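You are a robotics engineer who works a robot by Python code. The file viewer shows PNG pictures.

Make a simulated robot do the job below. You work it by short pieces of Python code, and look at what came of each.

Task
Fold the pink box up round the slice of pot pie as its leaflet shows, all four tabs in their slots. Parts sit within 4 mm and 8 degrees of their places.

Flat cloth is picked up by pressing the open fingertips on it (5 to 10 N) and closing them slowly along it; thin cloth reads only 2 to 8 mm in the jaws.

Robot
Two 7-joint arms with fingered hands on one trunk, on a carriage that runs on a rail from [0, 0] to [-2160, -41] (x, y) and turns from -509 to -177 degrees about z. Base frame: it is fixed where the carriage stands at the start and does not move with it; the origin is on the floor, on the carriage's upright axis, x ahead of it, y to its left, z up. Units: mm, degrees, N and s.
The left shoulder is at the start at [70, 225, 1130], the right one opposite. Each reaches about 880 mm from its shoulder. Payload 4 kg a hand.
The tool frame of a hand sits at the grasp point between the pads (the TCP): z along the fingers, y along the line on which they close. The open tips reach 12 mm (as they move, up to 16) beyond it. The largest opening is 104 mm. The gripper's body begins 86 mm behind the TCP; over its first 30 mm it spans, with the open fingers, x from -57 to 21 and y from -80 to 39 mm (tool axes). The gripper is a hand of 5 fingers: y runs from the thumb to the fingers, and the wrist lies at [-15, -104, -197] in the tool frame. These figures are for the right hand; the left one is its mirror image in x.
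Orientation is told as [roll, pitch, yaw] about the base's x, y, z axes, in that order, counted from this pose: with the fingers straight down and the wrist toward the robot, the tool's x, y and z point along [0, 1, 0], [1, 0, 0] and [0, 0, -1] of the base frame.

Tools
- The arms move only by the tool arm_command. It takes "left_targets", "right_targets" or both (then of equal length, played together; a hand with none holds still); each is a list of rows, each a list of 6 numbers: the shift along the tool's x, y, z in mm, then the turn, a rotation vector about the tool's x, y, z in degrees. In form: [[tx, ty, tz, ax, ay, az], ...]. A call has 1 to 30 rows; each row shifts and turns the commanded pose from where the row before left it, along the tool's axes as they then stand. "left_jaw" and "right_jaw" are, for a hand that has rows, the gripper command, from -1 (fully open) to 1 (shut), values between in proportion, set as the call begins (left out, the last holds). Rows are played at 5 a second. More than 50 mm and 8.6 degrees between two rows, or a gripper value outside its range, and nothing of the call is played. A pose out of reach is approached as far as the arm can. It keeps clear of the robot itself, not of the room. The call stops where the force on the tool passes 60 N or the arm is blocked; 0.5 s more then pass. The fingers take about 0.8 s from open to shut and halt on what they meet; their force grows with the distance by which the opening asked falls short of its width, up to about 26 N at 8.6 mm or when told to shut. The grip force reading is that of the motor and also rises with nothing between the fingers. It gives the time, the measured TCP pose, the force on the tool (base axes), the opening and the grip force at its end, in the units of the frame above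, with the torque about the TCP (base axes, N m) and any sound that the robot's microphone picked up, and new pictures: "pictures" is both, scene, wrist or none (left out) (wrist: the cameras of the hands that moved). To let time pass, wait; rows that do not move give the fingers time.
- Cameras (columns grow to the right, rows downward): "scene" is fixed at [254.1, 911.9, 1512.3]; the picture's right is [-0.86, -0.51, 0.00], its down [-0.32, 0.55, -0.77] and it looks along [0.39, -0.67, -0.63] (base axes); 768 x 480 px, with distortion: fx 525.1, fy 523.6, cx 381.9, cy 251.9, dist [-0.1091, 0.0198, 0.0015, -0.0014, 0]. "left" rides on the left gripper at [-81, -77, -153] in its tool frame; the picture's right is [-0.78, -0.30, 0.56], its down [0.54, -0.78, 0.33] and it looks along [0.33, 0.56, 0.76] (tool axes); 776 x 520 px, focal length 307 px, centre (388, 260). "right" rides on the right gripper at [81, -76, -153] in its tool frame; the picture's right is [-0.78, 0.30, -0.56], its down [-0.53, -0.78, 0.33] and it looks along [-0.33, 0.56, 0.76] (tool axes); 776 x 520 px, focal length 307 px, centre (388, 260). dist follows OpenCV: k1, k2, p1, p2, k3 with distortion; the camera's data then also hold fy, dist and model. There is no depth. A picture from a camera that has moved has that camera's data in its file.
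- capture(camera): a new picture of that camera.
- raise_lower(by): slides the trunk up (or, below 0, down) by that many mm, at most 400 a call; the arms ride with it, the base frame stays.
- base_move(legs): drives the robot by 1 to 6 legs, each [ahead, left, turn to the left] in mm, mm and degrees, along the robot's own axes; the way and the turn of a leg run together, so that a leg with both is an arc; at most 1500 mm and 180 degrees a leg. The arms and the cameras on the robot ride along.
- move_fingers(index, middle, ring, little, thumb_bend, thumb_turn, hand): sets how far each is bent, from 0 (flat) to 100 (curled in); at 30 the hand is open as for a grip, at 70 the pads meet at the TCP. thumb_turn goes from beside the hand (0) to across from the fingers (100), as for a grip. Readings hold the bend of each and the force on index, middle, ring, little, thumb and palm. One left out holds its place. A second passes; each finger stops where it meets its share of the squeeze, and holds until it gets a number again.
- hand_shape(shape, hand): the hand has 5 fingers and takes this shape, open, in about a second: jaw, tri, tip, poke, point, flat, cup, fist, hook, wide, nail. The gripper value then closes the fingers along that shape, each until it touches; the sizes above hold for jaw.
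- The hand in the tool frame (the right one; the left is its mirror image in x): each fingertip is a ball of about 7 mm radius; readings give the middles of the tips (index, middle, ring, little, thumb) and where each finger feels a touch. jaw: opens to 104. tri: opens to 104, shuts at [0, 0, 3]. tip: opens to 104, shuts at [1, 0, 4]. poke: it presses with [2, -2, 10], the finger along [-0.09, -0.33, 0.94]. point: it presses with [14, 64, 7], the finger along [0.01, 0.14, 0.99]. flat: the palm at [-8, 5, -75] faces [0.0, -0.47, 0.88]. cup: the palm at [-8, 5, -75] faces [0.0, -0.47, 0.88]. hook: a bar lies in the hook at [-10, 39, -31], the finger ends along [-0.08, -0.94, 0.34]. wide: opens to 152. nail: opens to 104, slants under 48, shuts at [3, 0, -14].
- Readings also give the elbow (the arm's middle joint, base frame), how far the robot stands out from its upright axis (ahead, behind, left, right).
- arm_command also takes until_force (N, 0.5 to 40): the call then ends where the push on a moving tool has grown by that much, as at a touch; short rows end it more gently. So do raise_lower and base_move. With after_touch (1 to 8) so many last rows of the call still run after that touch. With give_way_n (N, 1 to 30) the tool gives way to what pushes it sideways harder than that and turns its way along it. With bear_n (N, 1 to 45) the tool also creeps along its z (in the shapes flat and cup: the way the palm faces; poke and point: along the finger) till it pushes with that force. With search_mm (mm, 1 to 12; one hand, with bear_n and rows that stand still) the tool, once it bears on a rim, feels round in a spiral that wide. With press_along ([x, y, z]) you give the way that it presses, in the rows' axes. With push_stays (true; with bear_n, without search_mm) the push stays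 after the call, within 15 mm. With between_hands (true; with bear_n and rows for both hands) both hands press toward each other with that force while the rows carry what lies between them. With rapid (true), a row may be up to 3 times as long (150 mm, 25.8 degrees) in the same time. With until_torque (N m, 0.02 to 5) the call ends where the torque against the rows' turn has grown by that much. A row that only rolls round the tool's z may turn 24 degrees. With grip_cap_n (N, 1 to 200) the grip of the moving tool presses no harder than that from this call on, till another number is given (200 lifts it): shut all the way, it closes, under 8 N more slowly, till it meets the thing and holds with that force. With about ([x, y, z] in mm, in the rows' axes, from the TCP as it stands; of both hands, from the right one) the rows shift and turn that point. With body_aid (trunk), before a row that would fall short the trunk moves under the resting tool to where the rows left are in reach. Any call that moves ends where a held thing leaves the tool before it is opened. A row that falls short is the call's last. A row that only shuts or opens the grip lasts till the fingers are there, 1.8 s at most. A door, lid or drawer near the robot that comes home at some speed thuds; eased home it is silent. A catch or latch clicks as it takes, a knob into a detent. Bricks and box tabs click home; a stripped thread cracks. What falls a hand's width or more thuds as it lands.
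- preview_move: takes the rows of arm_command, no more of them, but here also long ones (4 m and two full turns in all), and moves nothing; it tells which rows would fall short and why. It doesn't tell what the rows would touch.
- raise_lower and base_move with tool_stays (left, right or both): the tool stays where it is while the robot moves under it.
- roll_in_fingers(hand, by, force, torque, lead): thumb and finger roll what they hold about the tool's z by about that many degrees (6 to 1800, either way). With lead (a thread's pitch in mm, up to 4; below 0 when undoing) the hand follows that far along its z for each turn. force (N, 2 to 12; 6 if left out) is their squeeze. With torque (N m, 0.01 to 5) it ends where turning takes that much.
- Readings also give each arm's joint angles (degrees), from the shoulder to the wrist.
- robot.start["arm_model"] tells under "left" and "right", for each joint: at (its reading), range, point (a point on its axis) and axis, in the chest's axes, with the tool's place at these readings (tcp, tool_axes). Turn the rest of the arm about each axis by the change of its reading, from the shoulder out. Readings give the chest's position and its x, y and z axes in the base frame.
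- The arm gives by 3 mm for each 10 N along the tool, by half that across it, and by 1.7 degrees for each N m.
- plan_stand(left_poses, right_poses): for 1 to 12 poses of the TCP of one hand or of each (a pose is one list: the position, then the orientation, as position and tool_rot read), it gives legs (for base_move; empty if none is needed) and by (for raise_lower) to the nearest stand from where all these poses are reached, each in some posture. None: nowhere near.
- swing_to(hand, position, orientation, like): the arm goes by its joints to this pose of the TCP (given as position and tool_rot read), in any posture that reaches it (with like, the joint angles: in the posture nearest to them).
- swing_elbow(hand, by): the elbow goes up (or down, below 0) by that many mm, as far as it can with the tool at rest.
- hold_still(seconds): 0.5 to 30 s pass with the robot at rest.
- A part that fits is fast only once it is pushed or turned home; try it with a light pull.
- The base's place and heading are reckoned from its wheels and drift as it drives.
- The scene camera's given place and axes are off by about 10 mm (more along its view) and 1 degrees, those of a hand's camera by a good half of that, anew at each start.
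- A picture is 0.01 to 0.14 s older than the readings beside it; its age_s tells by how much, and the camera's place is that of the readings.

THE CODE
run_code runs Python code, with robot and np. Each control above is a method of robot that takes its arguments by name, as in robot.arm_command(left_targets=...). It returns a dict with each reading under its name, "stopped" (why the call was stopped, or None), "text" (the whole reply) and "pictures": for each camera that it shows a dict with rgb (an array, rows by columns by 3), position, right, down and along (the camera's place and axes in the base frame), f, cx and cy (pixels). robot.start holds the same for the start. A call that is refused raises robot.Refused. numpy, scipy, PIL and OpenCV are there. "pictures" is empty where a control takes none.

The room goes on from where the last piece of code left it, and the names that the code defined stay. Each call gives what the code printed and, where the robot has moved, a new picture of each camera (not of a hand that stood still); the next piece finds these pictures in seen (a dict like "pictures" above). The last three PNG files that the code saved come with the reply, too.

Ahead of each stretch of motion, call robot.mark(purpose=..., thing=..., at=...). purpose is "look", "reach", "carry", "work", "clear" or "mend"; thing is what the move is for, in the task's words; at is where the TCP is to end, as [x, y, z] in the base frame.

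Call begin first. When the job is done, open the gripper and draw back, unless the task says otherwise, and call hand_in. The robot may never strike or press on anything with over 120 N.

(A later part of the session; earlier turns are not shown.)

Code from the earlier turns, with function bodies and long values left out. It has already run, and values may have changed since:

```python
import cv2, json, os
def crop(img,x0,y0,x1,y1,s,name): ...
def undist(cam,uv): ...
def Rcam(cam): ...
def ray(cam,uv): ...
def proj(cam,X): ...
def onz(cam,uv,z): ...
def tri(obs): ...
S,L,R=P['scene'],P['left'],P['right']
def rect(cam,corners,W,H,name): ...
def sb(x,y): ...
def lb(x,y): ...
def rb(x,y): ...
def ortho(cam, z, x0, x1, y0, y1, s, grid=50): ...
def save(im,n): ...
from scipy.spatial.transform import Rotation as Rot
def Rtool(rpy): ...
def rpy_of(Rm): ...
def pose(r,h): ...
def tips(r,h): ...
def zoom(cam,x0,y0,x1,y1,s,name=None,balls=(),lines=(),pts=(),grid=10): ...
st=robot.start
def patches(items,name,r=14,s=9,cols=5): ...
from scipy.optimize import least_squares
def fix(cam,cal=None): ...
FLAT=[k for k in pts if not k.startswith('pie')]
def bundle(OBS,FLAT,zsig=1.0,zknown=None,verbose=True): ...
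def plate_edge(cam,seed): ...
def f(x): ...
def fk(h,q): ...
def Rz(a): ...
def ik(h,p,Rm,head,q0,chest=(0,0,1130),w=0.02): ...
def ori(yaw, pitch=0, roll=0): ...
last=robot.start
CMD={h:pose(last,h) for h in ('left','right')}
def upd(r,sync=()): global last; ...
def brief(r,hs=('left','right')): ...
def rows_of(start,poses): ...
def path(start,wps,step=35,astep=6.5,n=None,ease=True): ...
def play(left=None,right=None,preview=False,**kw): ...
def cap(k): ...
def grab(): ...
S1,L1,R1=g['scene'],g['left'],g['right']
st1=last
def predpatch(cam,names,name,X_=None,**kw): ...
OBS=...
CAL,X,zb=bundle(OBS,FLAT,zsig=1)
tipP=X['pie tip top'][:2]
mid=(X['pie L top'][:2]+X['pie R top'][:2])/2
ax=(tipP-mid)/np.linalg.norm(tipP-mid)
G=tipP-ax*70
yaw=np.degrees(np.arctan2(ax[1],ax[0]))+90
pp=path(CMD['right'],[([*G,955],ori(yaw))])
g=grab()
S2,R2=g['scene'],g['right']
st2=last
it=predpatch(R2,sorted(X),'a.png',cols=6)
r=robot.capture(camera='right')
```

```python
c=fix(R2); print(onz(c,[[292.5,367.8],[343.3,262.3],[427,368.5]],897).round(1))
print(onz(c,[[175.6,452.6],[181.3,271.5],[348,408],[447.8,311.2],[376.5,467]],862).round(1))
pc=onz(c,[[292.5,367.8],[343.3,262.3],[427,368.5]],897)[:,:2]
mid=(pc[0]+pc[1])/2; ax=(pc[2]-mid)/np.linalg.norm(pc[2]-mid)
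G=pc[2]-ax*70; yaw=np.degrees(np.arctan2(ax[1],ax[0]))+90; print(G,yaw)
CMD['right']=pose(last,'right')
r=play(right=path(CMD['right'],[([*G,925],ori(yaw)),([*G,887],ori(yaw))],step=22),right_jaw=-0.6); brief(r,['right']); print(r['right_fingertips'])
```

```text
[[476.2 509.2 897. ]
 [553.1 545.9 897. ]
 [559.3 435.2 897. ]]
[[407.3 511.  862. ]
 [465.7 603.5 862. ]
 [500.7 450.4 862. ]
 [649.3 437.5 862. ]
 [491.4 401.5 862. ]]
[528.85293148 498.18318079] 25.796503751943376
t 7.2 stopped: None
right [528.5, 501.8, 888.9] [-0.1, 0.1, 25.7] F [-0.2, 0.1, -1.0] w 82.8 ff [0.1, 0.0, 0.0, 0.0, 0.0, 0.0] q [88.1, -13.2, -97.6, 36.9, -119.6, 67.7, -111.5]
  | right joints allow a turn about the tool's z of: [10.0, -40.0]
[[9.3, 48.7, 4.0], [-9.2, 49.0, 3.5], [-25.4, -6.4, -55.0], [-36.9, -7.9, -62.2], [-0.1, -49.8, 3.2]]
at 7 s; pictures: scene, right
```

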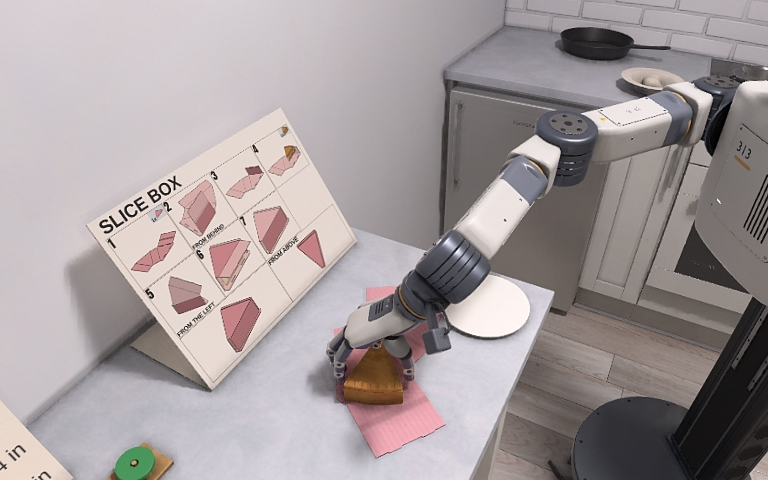

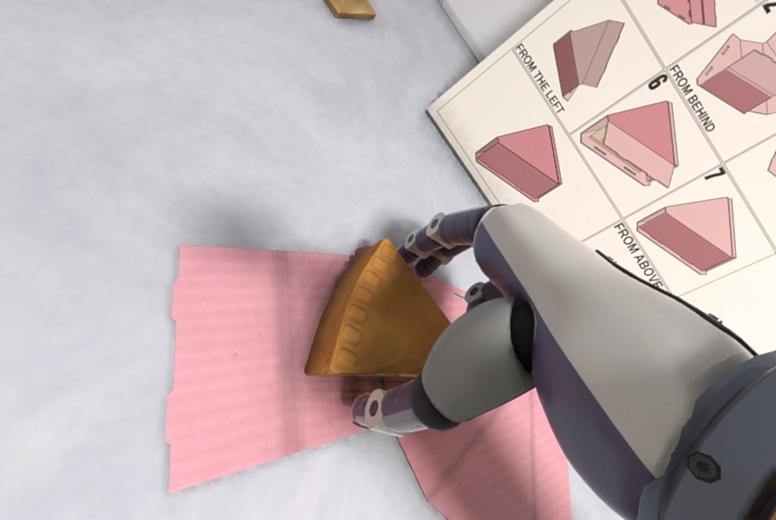

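```python
g=grab(); S3,R3=g['scene'],g['right']; st3=last
it=predpatch(R3,['flap L','flap R','leaf BL','pie L bot','pie L top','pie R top','wallL back top'],'a.png',cols=4)
zoom(fix(R3),280,210,500,450,5,'b.png',grid=20,balls=[(x,7) for x in tips(st3,'right')])
zoom(fix(S3),310,320,440,420,8,'c.png',grid=10,balls=[(x,7) for x in tips(st3,'right')])
def fkbase(r,h):
    p,Rm,_,_=fk(h,r[h+'_joint angles']); A=np.array(r['chest axes']).T
    return np.array(r['chest position'])+A@p
for s_ in (st,st1,st2,st3): print(fkbase(s_,'right').round(1),s_['right_position'],s_['chest position'],s_['robot x, y, heading'],s_['left_position'])
```

```text
[ 537.5   75.7 1183.1] [537.4, 76.3, 1183.8] [-1.1, 0.3, 1130.1] [-1.5, 1.3, 0.0] [367.6, 504.3, 1166.1]
[ 393.4  375.  1183.1] [395.7, 374.4, 1183.1] [-0.6, 0.1, 1130.1] [0.9, -0.2, 35.6] [5.1, 624.4, 1165.8]
[521.2 498.5 953.5] [523.0, 497.5, 952.5] [-1.2, 0.1, 1130.6] [0.9, -0.2, 35.6] [3.9, 624.8, 1166.5]
[527.8 501.4 890. ] [528.5, 501.8, 888.9] [-0.6, -0.0, 1131.3] [0.9, -0.2, 35.6] [3.8, 625.0, 1166.3]
at 7 s; pictures: a.png, b.png, c.png
```

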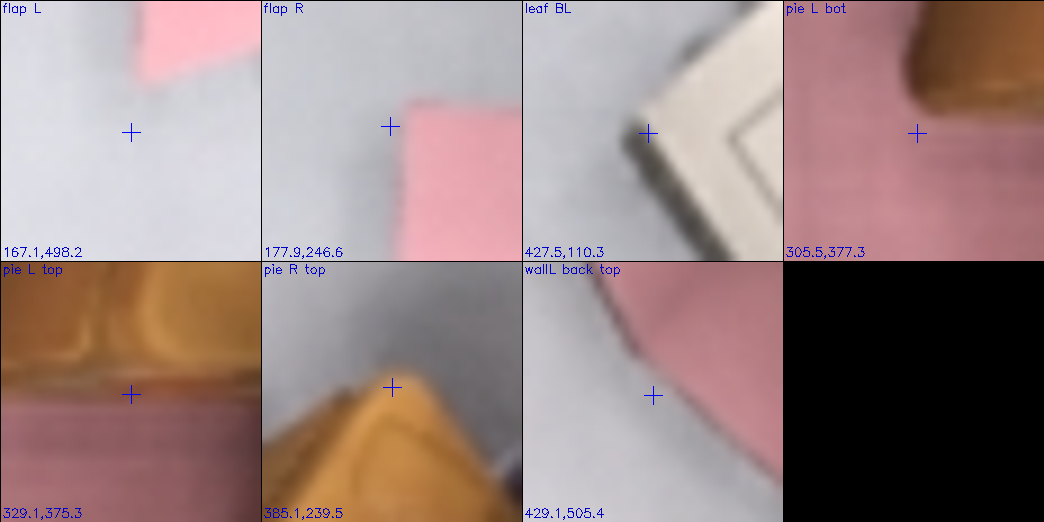

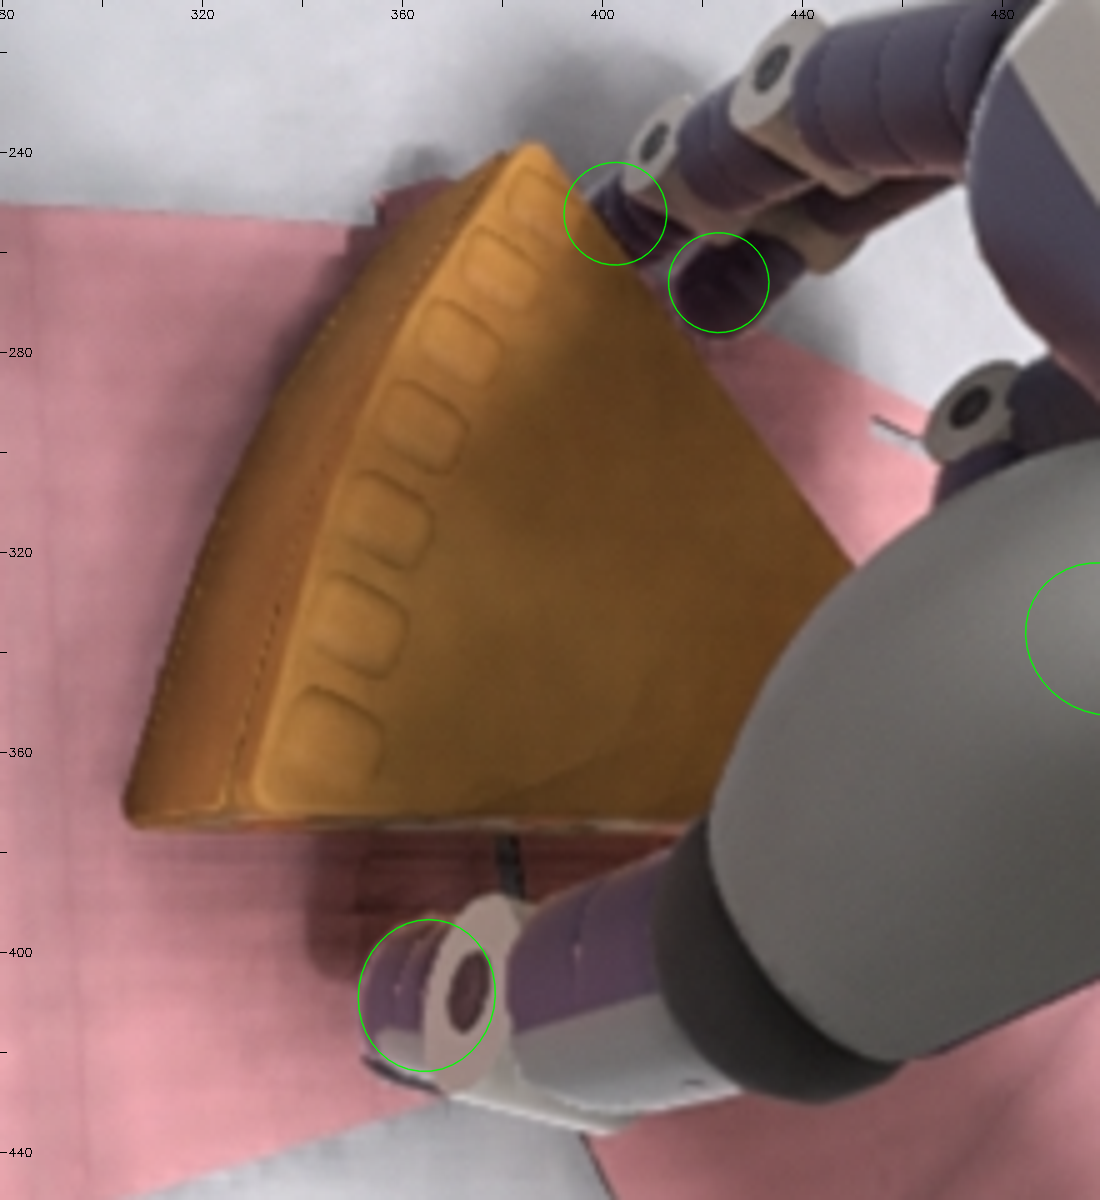

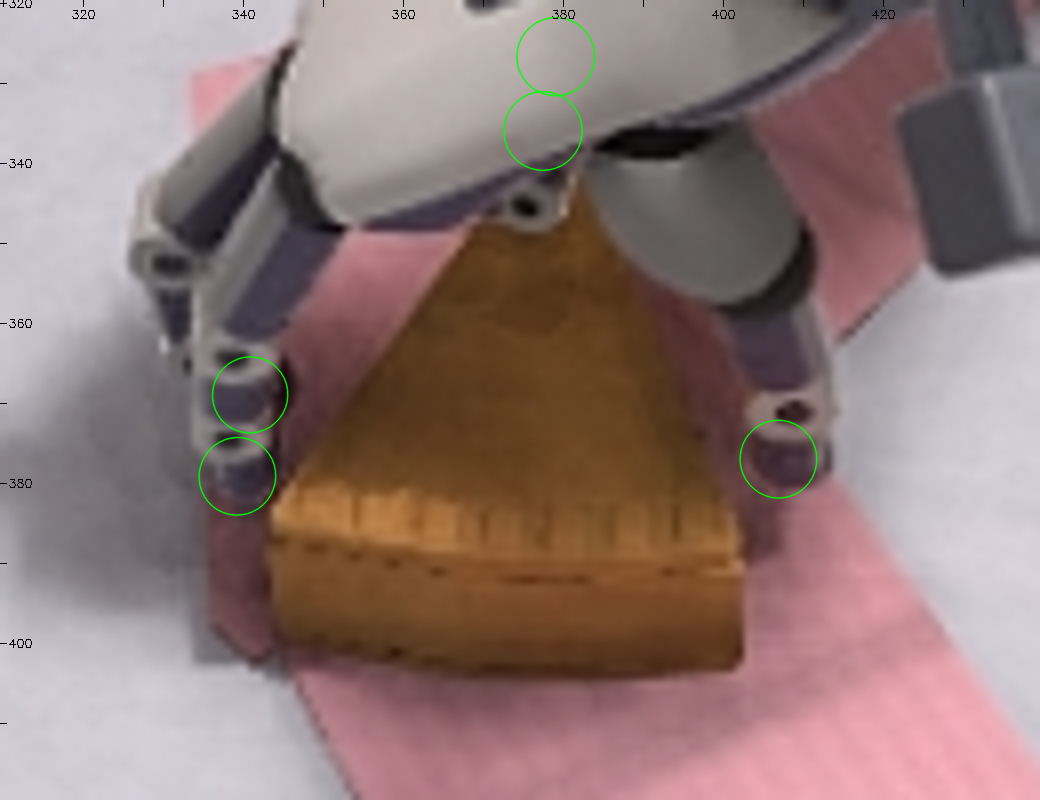

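```python
CMD['right']=pose(last,'right'); p,Rm=CMD['right']
q=p+Rm@[-4,-0.5,1]
r=play(right=[(q,Rm)]*6,right_jaw=1,grip_cap_n=6); brief(r,['right']); print(r['right_fingertips'],r['right_grip_force'])
```

```text
t 8.9 stopped: None
right [530.7, 496.9, 888.8] [-0.1, 0.1, 25.7] F [0.4, -0.6, -0.6] w 54.8 ff [0.0, 0.7, 0.0, 0.1, 0.2, 0.1] q [88.2, -12.0, -97.8, 38.6, -119.8, 67.9, -110.9]
  | left_mean force: [-0.04, -0.13, 0.0]
  | right_mean force: [0.36, 0.0, 0.15]
  | right_touch: [-, [-5.9, 21.9, 3.6], -, -, -]
  | right joints allow a turn about the tool's z of: [10.0, -40.0]
[[9.3, 35.9, 3.4], [-8.9, 27.0, 3.8], [-25.4, -6.4, -55.0], [-36.9, -7.9, -62.2], [-0.1, -38.9, 2.9]] 5.9
at 9 s; pictures: scene, right
```

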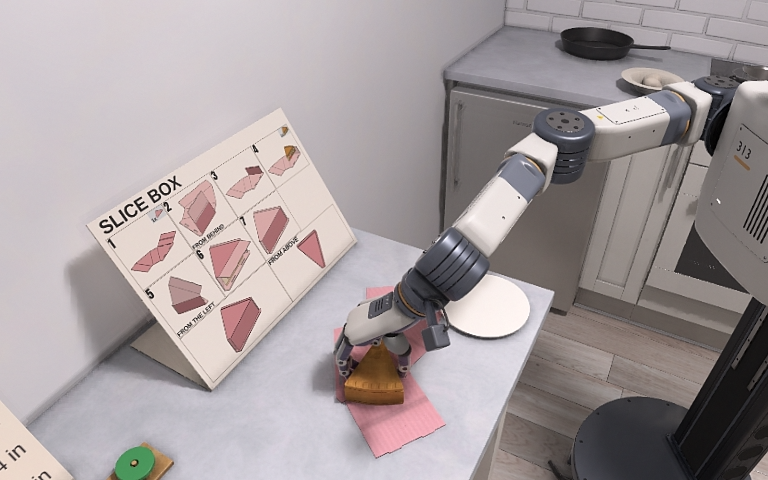

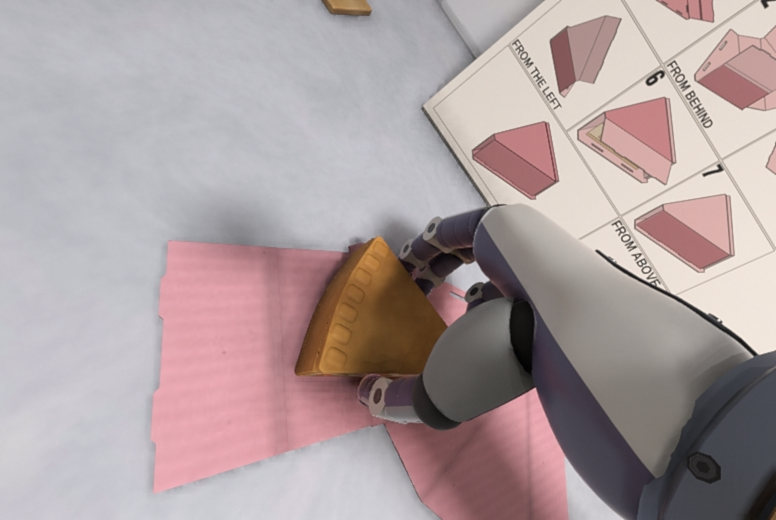

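```python
robot.mark(purpose='carry',thing='slice of pot pie',at=[449,265,897])
p,Rm=CMD['right']
r=play(right=[(p,Rm)]*2); brief(r,['right'])
if min(r['right_finger forces'][4],sum(r['right_finger forces'][:2]))>2.5:
    r=play(right=[(p+[0,0,z],Rm) for z in (4,12,24,34)]); brief(r,['right']); print(r['right_fingertips'],r['right_grip_force'])
```

```text
t 9.8 stopped: None
right [530.4, 496.9, 888.6] [-0.1, 0.1, 25.7] F [0.3, -1.0, -0.2] w 50.7 ff [2.8, 2.8, 0.0, 0.1, 5.2, 0.1] q [88.2, -12.0, -97.8, 38.7, -119.8, 67.9, -110.8]
  | left_mean force: [0.42, -0.14, -0.05]
  | right_mean force: [0.39, -0.57, -0.01]
  | right_touch: [[10.4, 28.9, 4.8], [-7.8, 22.3, 3.7], -, -, [1.9, -31.9, 3.1]]
  | right joints allow a turn about the tool's z of: [10.0, -40.0]
t 11.1 stopped: None
right [529.8, 497.3, 924.0] [-0.1, 0.2, 25.7] F [0.3, -0.1, -1.9] w 50.6 ff [2.6, 2.5, 0.0, 0.0, 5.1, 0.0] q [90.8, -11.2, -94.3, 40.3, -119.9, 71.5, -112.3]
  | right_touch: [[11.7, 29.1, 4.2], [-7.2, 22.0, 4.5], -, -, [2.9, -31.0, 3.4]]
  | right joints allow a turn about the tool's z of: [10.0, -40.0]
[[8.8, 33.4, 4.1], [-8.9, 27.0, 3.8], [-25.1, -5.0, -64.8], [-37.5, -4.6, -70.2], [0.2, -37.0, 2.9]] 6.0
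at 11 s; pictures: scene, right
```

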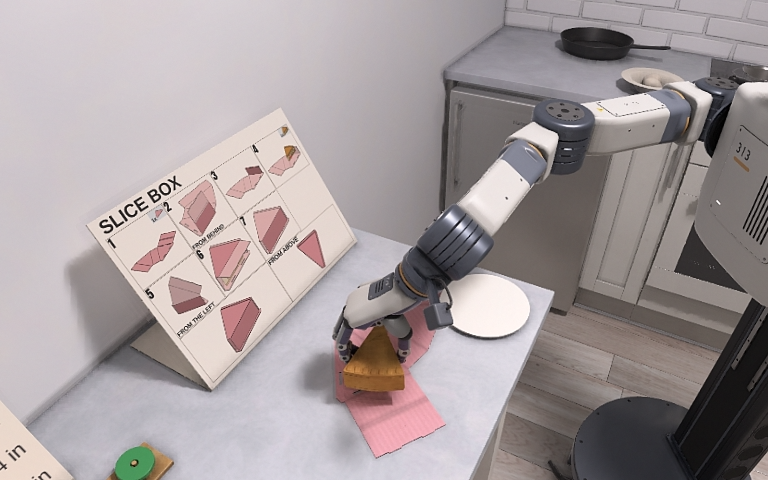

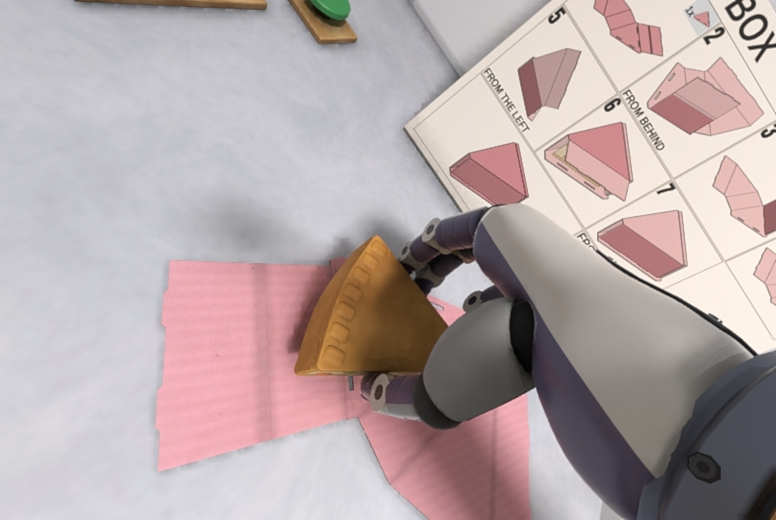

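```python
Rp=ori(28)
pp=path(CMD['right'],[([505,430,940],ori(26.5)),([452,290,930],Rp),([445,268,907],Rp)],step=32)
r=play(right=pp); brief(r,['right'])
p,Rm=CMD['right']
r=play(right=[(p+[0,0,-z],Rm) for z in (3,6,8,10,12,14,16)],until_force=2.5); brief(r,['right'])
```

```text
t 13.5 stopped: None
right [447.0, 266.5, 906.8] [0.4, -0.6, 28.1] F [-0.3, 0.2, -0.8] w 50.5 ff [2.3, 2.4, 0.0, 0.0, 4.7, 0.0] q [93.8, 27.0, -98.8, 115.7, -127.4, 87.1, -80.3]
  | right_touch: [[10.8, 28.4, 4.1], [-6.0, 22.4, 3.8], -, -, [3.1, -31.2, 2.0]]
  | right joints allow a turn about the tool's z of: [290.0, -70.0]
t 15.2 stopped: stopped in row 6 (right hand): the force on the tool changed by as much as was asked; the commanded pose now lies on the row's line, as far along as the tool got
right [447.0, 266.7, 895.6] [0.3, -0.4, 28.2] F [0.3, 0.7, -1.7] w 50.5 ff [2.4, 2.4, 0.0, 0.0, 4.9, 0.0] q [92.8, 26.9, -99.6, 115.2, -128.6, 86.4, -80.1]
  | right_touch: [[11.2, 29.1, 3.6], [-7.6, 21.8, 4.0], -, -, [3.5, -30.7, 3.3]]
  | right joints allow a turn about the tool's z of: [280.0, -70.0]
  | stopped in row 6 (right hand): the force on the tool changed by as much as was asked; the commanded pose now lies on the row's line, as far along as the tool got
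at 15 s; pictures: scene, right
```

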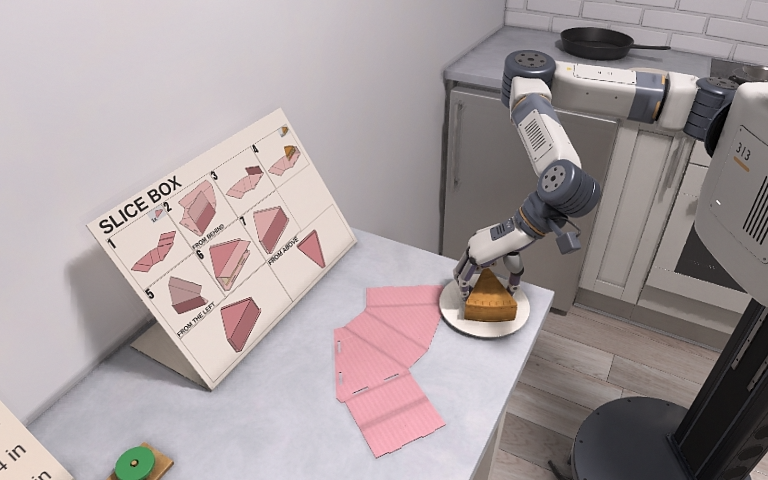

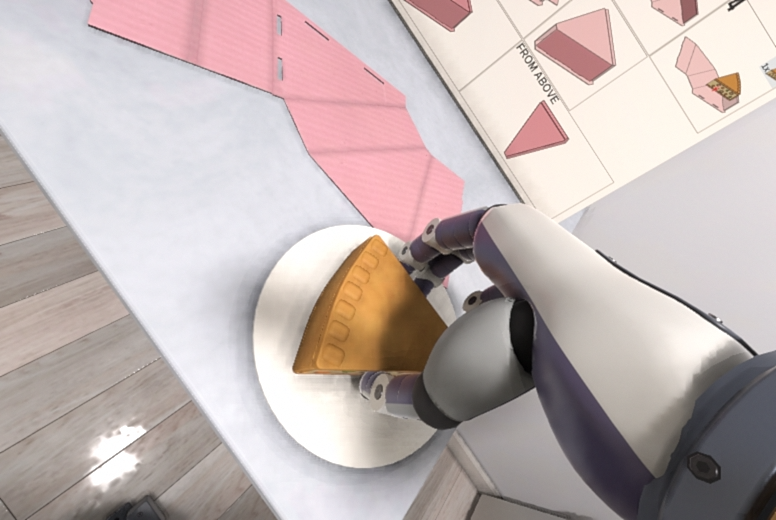

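```python
g=grab(); S4,R4=g['scene'],g['right']; st4=last
PIE_AT=pose(last,'right')
robot.mark(purpose='clear',thing='slice of pot pie',at=[460,330,960])
p,Rm=CMD['right']
pp=[(p+[0,0,-0.5],Rm)]*3+path((p,Rm),[(p+[0,0,32],Rm),([455,320,960],ori(40,5)),([462,380,965],ori(52,10))],step=30)
r=play(right=pp,right_jaw=-0.45,grip_cap_n=200); brief(r,['right'])
```

```text
t 18.2 stopped: None
right [460.9, 378.7, 964.9] [-0.1, -9.7, 51.9] F [-0.4, 0.0, -0.5] w 74.9 ff [0.0, 0.0, 0.0, 0.1, 0.1, 0.1] q [96.7, 20.1, -95.8, 100.6, -129.1, 68.0, -105.4]
  | right joints allow a turn about the tool's z of: [150.0, -40.0]
at 18 s; pictures: scene, right
```

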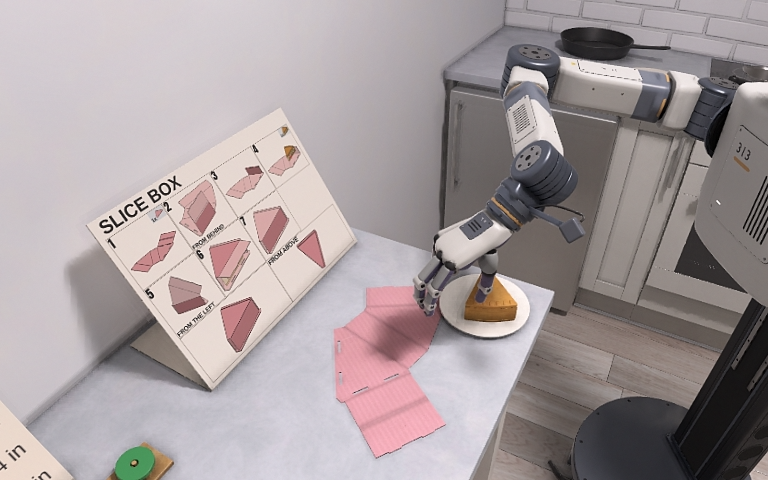

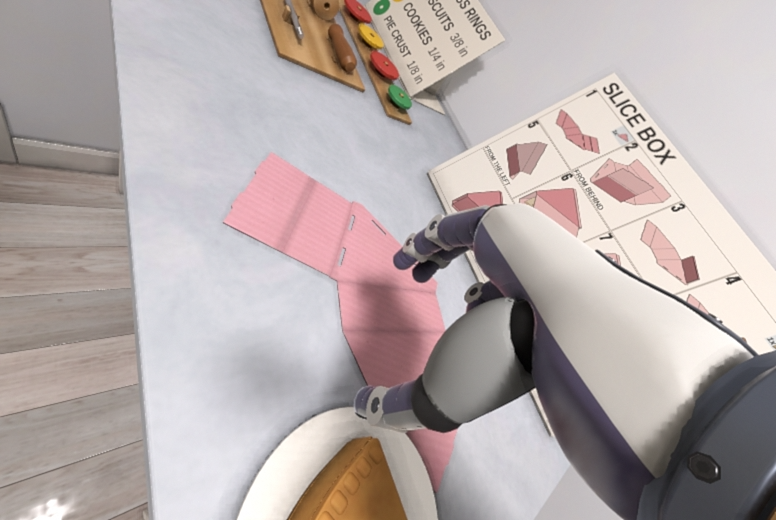

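```python
g=grab(); S5,R5=g['scene'],g['right']; st5=last
it=predpatch(R4,['flap L','floor back L','floor tip L','floor tip R','lid tip L','lid tip R','wallL back top','wallR tip end','leaf BR','tri tip','fromabove corner'],None)+predpatch(R5,['flap L','flap R','floor back L','floor tip R','wallL back top','leaf BL','leaf TL'],None)
patches(it,'a.png',cols=6)
```

```text
at 18 s; pictures: a.png
```

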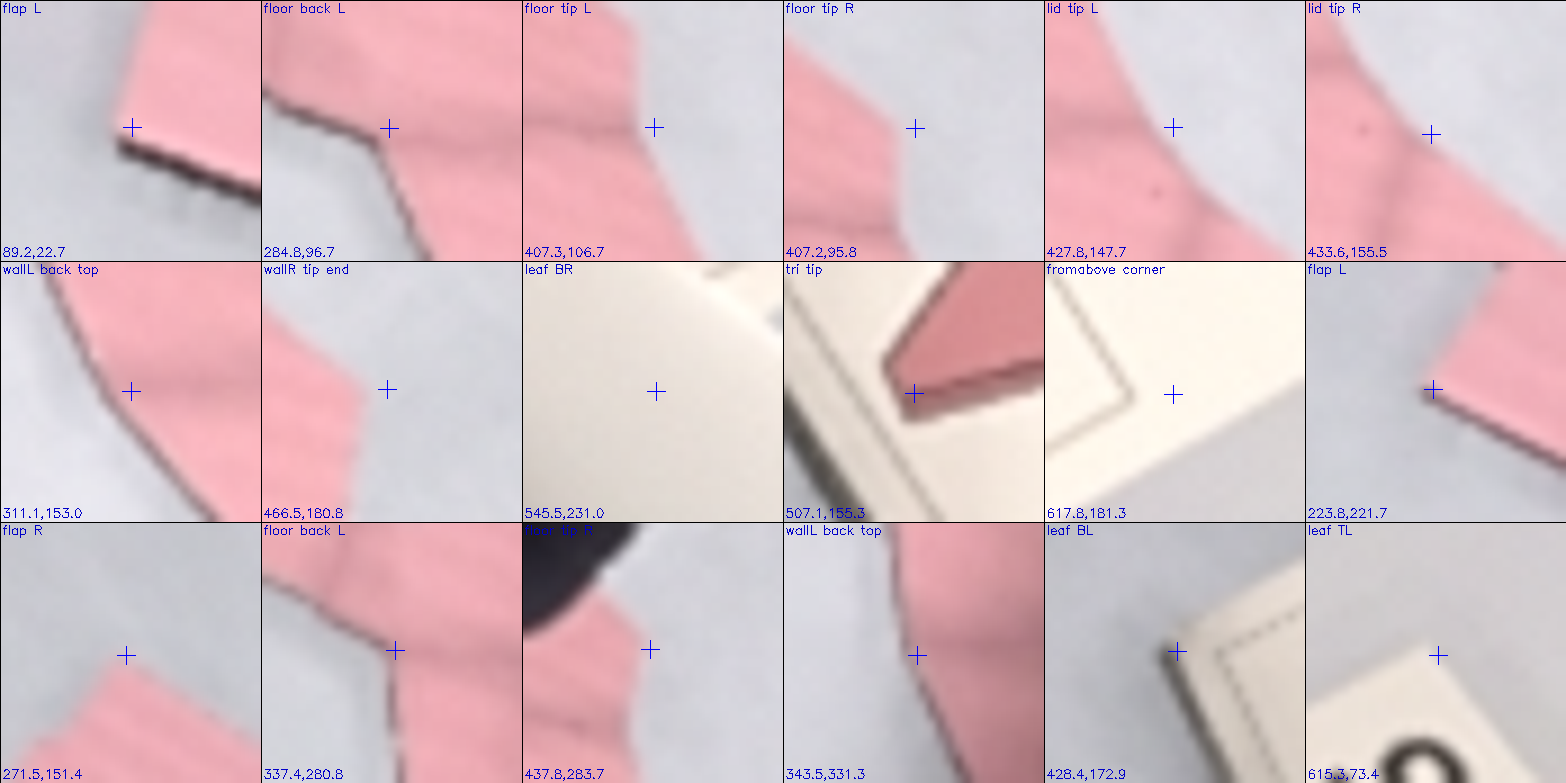

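```python
OBS+=[(R2,[175.6,452.8],'flap L',.5),(R2,[181.2,271.6],'flap R',.5),(R2,[348,408.2],'floor back L',.5),(R2,[447.8,311.2],'floor tip R',.5),(R2,[376.5,467],'wallL back top',.7),(R2,[393,141],'leaf BL',1),
(R3,[168,493.5],'flap L',.6),(R3,[179.4,243.8],'flap R',.5),(R3,[427.8,501],'wallL back top',1),(R3,[426.8,108.2],'leaf BL',1),
(R4,[87.2,23.6],'flap L',.5),(R4,[283.6,98.0],'floor back L',.5),(R4,[405.2,107.3],'floor tip L',.5),(R4,[405.4,96.0],'floor tip R',.5),(R4,[425.3,147.8],'lid tip L',.7),(R4,[431.8,156],'lid tip R',.7),(R4,[308.6,153.6],'wallL back top',.7),(R4,[464,181],'wallR tip end',.5),(R4,[613.4,181.7],'fromabove corner',.5),(R4,[504.8,155.2],'tri tip',.7),
(R5,[222.6,221.5],'flap L',.5),(R5,[270.8,151.4],'flap R',.5),(R5,[337.2,280.6],'floor back L',.5),(R5,[437.2,283],'floor tip R',.5),(R5,[342.5,330.6],'wallL back top',.7),(R5,[427.6,171.4],'leaf BL',1),(R5,[614.6,71.8],'leaf TL',.5)]
NUIS={}
def fix(cam,cal=None,nu=None):
    c=dict(cam); e=np.array((cal or CAL)[cam['name']]); 
    n=(NUIS if nu is None else nu).get(id(cam))
    if n is not None: e=e+n
    Rc=Rcam(cam); U,_,Vt=np.linalg.svd(Rc); Rc=U@Vt
    c['position']=np.array(cam['position'])+e[:3]@Rc
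    c['right'],c['down'],c['along']=Rot.from_rotvec(np.radians(e[3:])).as_matrix()@Rc
    return c
def bundle(OBS,FLAT,zsig=.5,zknown=None,verbose=True):
    names=sorted({o[2] for o in OBS if isinstance(o[2],str)})
    X0=[]
    for n in names:
        oo=[(fix(o[0]),o[1]) for o in OBS if isinstance(o[2],str) and o[2]==n]
        X0.append(tri(oo)[0] if len(oo)>1 else onz(oo[0][0],oo[0][1],862)[0])
    ks=['scene','left','right']
    cams={id(o[0]):o[0] for o in OBS}; hc=[i for i,c in cams.items() if c['name']!='scene']; nh=len(hc)
    sg=np.array([[2,2,2,.2,.2,.2] if (cams[i] is L or cams[i] is R) else [.8,.8,.8,.1,.1,.1] for i in hc])
    x0=np.r_[np.concatenate([CAL[k] for k in ks]),862,np.zeros(6*nh),np.ravel(X0)]; o0=19+6*nh
    grp={i:[o for o in OBS if id(o[0])==i] for i in cams}
    order=[o for i in cams for o in grp[i]]
    def res(x):
        cal={k:x[6*i:6*i+6] for i,k in enumerate(ks)}; zb=x[18]; X=dict(zip(names,x[o0:].reshape(-1,3)))
        N=x[19:o0].reshape(-1,6); nu=dict(zip(hc,N)); r=[]
        for i,c in cams.items():
            own=[o for o in grp[i]]
            Pp=np.array([X[o[2]] if isinstance(o[2],str) else o[2] for o in own]); uv=np.array([o[1] for o in own]); s=np.array([o[3] for o in own])
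            pr=proj(fix(c,cal,nu),Pp)
            if c['name']!='scene':
                m=np.array([not isinstance(o[2],str) for o in own])
                if m.any(): pr[m]=proj(fix(c,cal,{}),Pp[m])
            r.append(((pr-uv)/s[:,None]).ravel())
        r+=[cal['scene']/[8,8,14,.8,.8,.8],cal['left']/[4,4,6,.5,.5,.5],cal['right']/[4,4,6,.5,.5,.5],(N/sg).ravel()]
        r.append([(X[n][2]-zb)/zsig for n in FLAT if n in X])
        if zknown is not None: r.append([(zb-zknown)/0.5])
        return np.concatenate(r)
    so=least_squares(res,x0,loss='soft_l1',f_scale=2,x_scale='jac')
    x=so.x; cal={k:x[6*i:6*i+6] for i,k in enumerate(ks)}; X=dict(zip(names,x[o0:].reshape(-1,3)))
    NUIS.update(dict(zip(hc,x[19:o0].reshape(-1,6))))
    C=np.linalg.inv(so.jac.T@so.jac); sd=np.sqrt(np.diag(C))
    if verbose:
        for i,k in enumerate(ks): print(k,cal[k].round(2),sd[6*i:6*i+6].round(2))
        print('zb',x[18].round(1),sd[18].round(1)); print(x[19:o0].reshape(-1,6).round(2))
        for i,n in enumerate(names): print(n,X[n].round(1),sd[o0+3*i:o0+3+3*i].round(1))
        rr=so.fun[:2*len(OBS)].reshape(-1,2)
        for o,r in zip(order,rr):
            if np.abs(r).max()>2: print('  big',o[0]['name'],o[2],(r*o[3]).round(1))
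        print('rms',np.sqrt((rr**2).mean()).round(2))
    return cal,X,x[18]
CAL,X,zb=bundle(OBS,FLAT)
def bortho(cam,O,a,z,u0,u1,v0,v1,s,grid=10):
    # picture: right = +u, up = +v
    W=int((u1-u0)*s); H=int((v1-v0)*s); U,V=np.meshgrid(u0+np.arange(W)/s,v1-np.arange(H)/s)
    Pp=np.c_[U.ravel(),V.ravel(),np.zeros(W*H)]@Rz(a).T+[O[0],O[1],z]
    c=(Pp-cam['position'])@Rcam(cam).T; uv=proj(cam,Pp).astype(np.float32); uv[(c[:,2]<=1)|(np.hypot(c[:,0],c[:,1])>1.7*np.abs(c[:,2]))]=-10
    im=cv2.remap(cam['rgb'],uv[:,0].reshape(H,W),uv[:,1].reshape(H,W),cv2.INTER_CUBIC).copy()
    if grid:
        for x in np.arange(np.ceil(u0/grid)*grid,u1,grid):
            for y in np.arange(np.ceil(v0/grid)*grid,v1,grid):
                cv2.circle(im,(int(round((x-u0)*s)),int(round((v1-y)*s))),1,(0,0,255),-1)
        for x in np.arange(np.ceil(u0/grid/2)*grid*2,u1,grid*2): cv2.putText(im,str(int(x)),(int((x-u0)*s)-8,12),0,0.45,(0,0,160),1)
        for y in np.arange(np.ceil(v0/grid/2)*grid*2,v1,grid*2): cv2.putText(im,str(int(y)),(2,int((v1-y)*s)+4),0,0.45,(0,0,160),1)
    return im
e=X['flap R']-X['flap L']; A0=np.degrees(np.arctan2(e[1],e[0]))-90
O0=((X['flap R']+X['flap L'])/2+Rz(A0)@[102,0,0]); print(A0,O0,np.linalg.norm(e))
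save(bortho(fix(R4),O0,A0,zb,-120,220,-200,80,4.5),'a.png')
save(bortho(fix(S4),O0,A0,zb,-120,220,-220,80,4.5),'b.png')
save(bortho(fix(R2),O0,A0,zb,-120,160,-110,80,5.5),'c.png')
```

```text
scene [ 3.91  0.77  7.01 -0.73  1.28 -1.36] [1.85 1.52 1.79 0.12 0.15 0.13]
left [-1.3   1.13 -6.34  0.13 -0.68  0.07] [0.93 1.03 1.66 0.21 0.19 0.14]
right [-3.64 -2.09  3.82  0.03  0.23 -0.2 ] [0.6  0.66 0.93 0.14 0.13 0.13]
zb 860.8 1.0
[[ 0.48  0.09 -2.07  0.03  0.04 -0.05]
 [-0.44  0.92  0.01  0.06  0.03 -0.05]
 [-0.22 -0.18 -0.36 -0.05  0.04  0.02]
 [ 0.07 -0.02 -0.23 -0.01 -0.04  0.01]
 [-0.35  0.63 -0.04  0.03  0.04  0.  ]
 [-0.13  0.07 -0.08  0.01  0.01  0.01]
 [ 0.4  -0.03 -0.35 -0.01 -0.08 -0.  ]
 [ 0.28 -0.01  0.4   0.04 -0.02 -0.03]]
flap L [406.3 511.2 860.8] [0.8 0.7 1.1]
flap R [465.2 603.9 860.8] [1.  0.8 1.1]
floor back L [499.9 450.2 860.8] [0.9 0.7 1.1]
floor tip L [635.9 423.6 861. ] [1.3 0.8 1.1]
floor tip R [648.8 436.6 860.7] [1.3 0.8 1.1]
fromabove corner [787.9 225.7 946. ] [1.8 1.1 1.2]
leaf BL [737.2 634.3 863.9] [1.9 1.1 1.6]
leaf BR [742.9 216.2 864.1] [1.9 1.2 2. ]
leaf TL [ 884.5  637.3 1125.6] [2.1 1.3 1.2]
leaf TR [ 891.3  218.4 1124.7] [2.3 1.5 1.5]
lid tip L [626.7 374.3 860.7] [1.3 0.8 1.1]
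lid tip R [628.5 364.3 860.5] [1.3 0.8 1.1]
pie L bot [476.5 509.8 862.9] [1.2 0.8 1.7]
pie L top [476.2 509.4 894.5] [1.2 0.9 1.6]
pie R top [552.3 546.5 896. ] [1.3 0.9 1.6]
pie tip top [557.3 435.8 897. ] [1.4 0.9 1.9]
table corner [351.5 167.2 858.4] [1.2 1.3 2. ]
tri tip [747.4 325.1 873.7] [1.7 1.  1.4]
wallL back top [490.3 401.1 860.8] [0.9 0.7 1.1]
wallR back [535.7 250.4 860.6] [1.2 0.9 1.1]
wallR tip end [654.1 323.9 861. ] [1.4 0.8 1.1]
rms 0.41
-32.451603696795495 [521.82089174 502.80663798 860.78552064] 109.84535828420528
at 18 s; pictures: a.png, b.png, c.png
```

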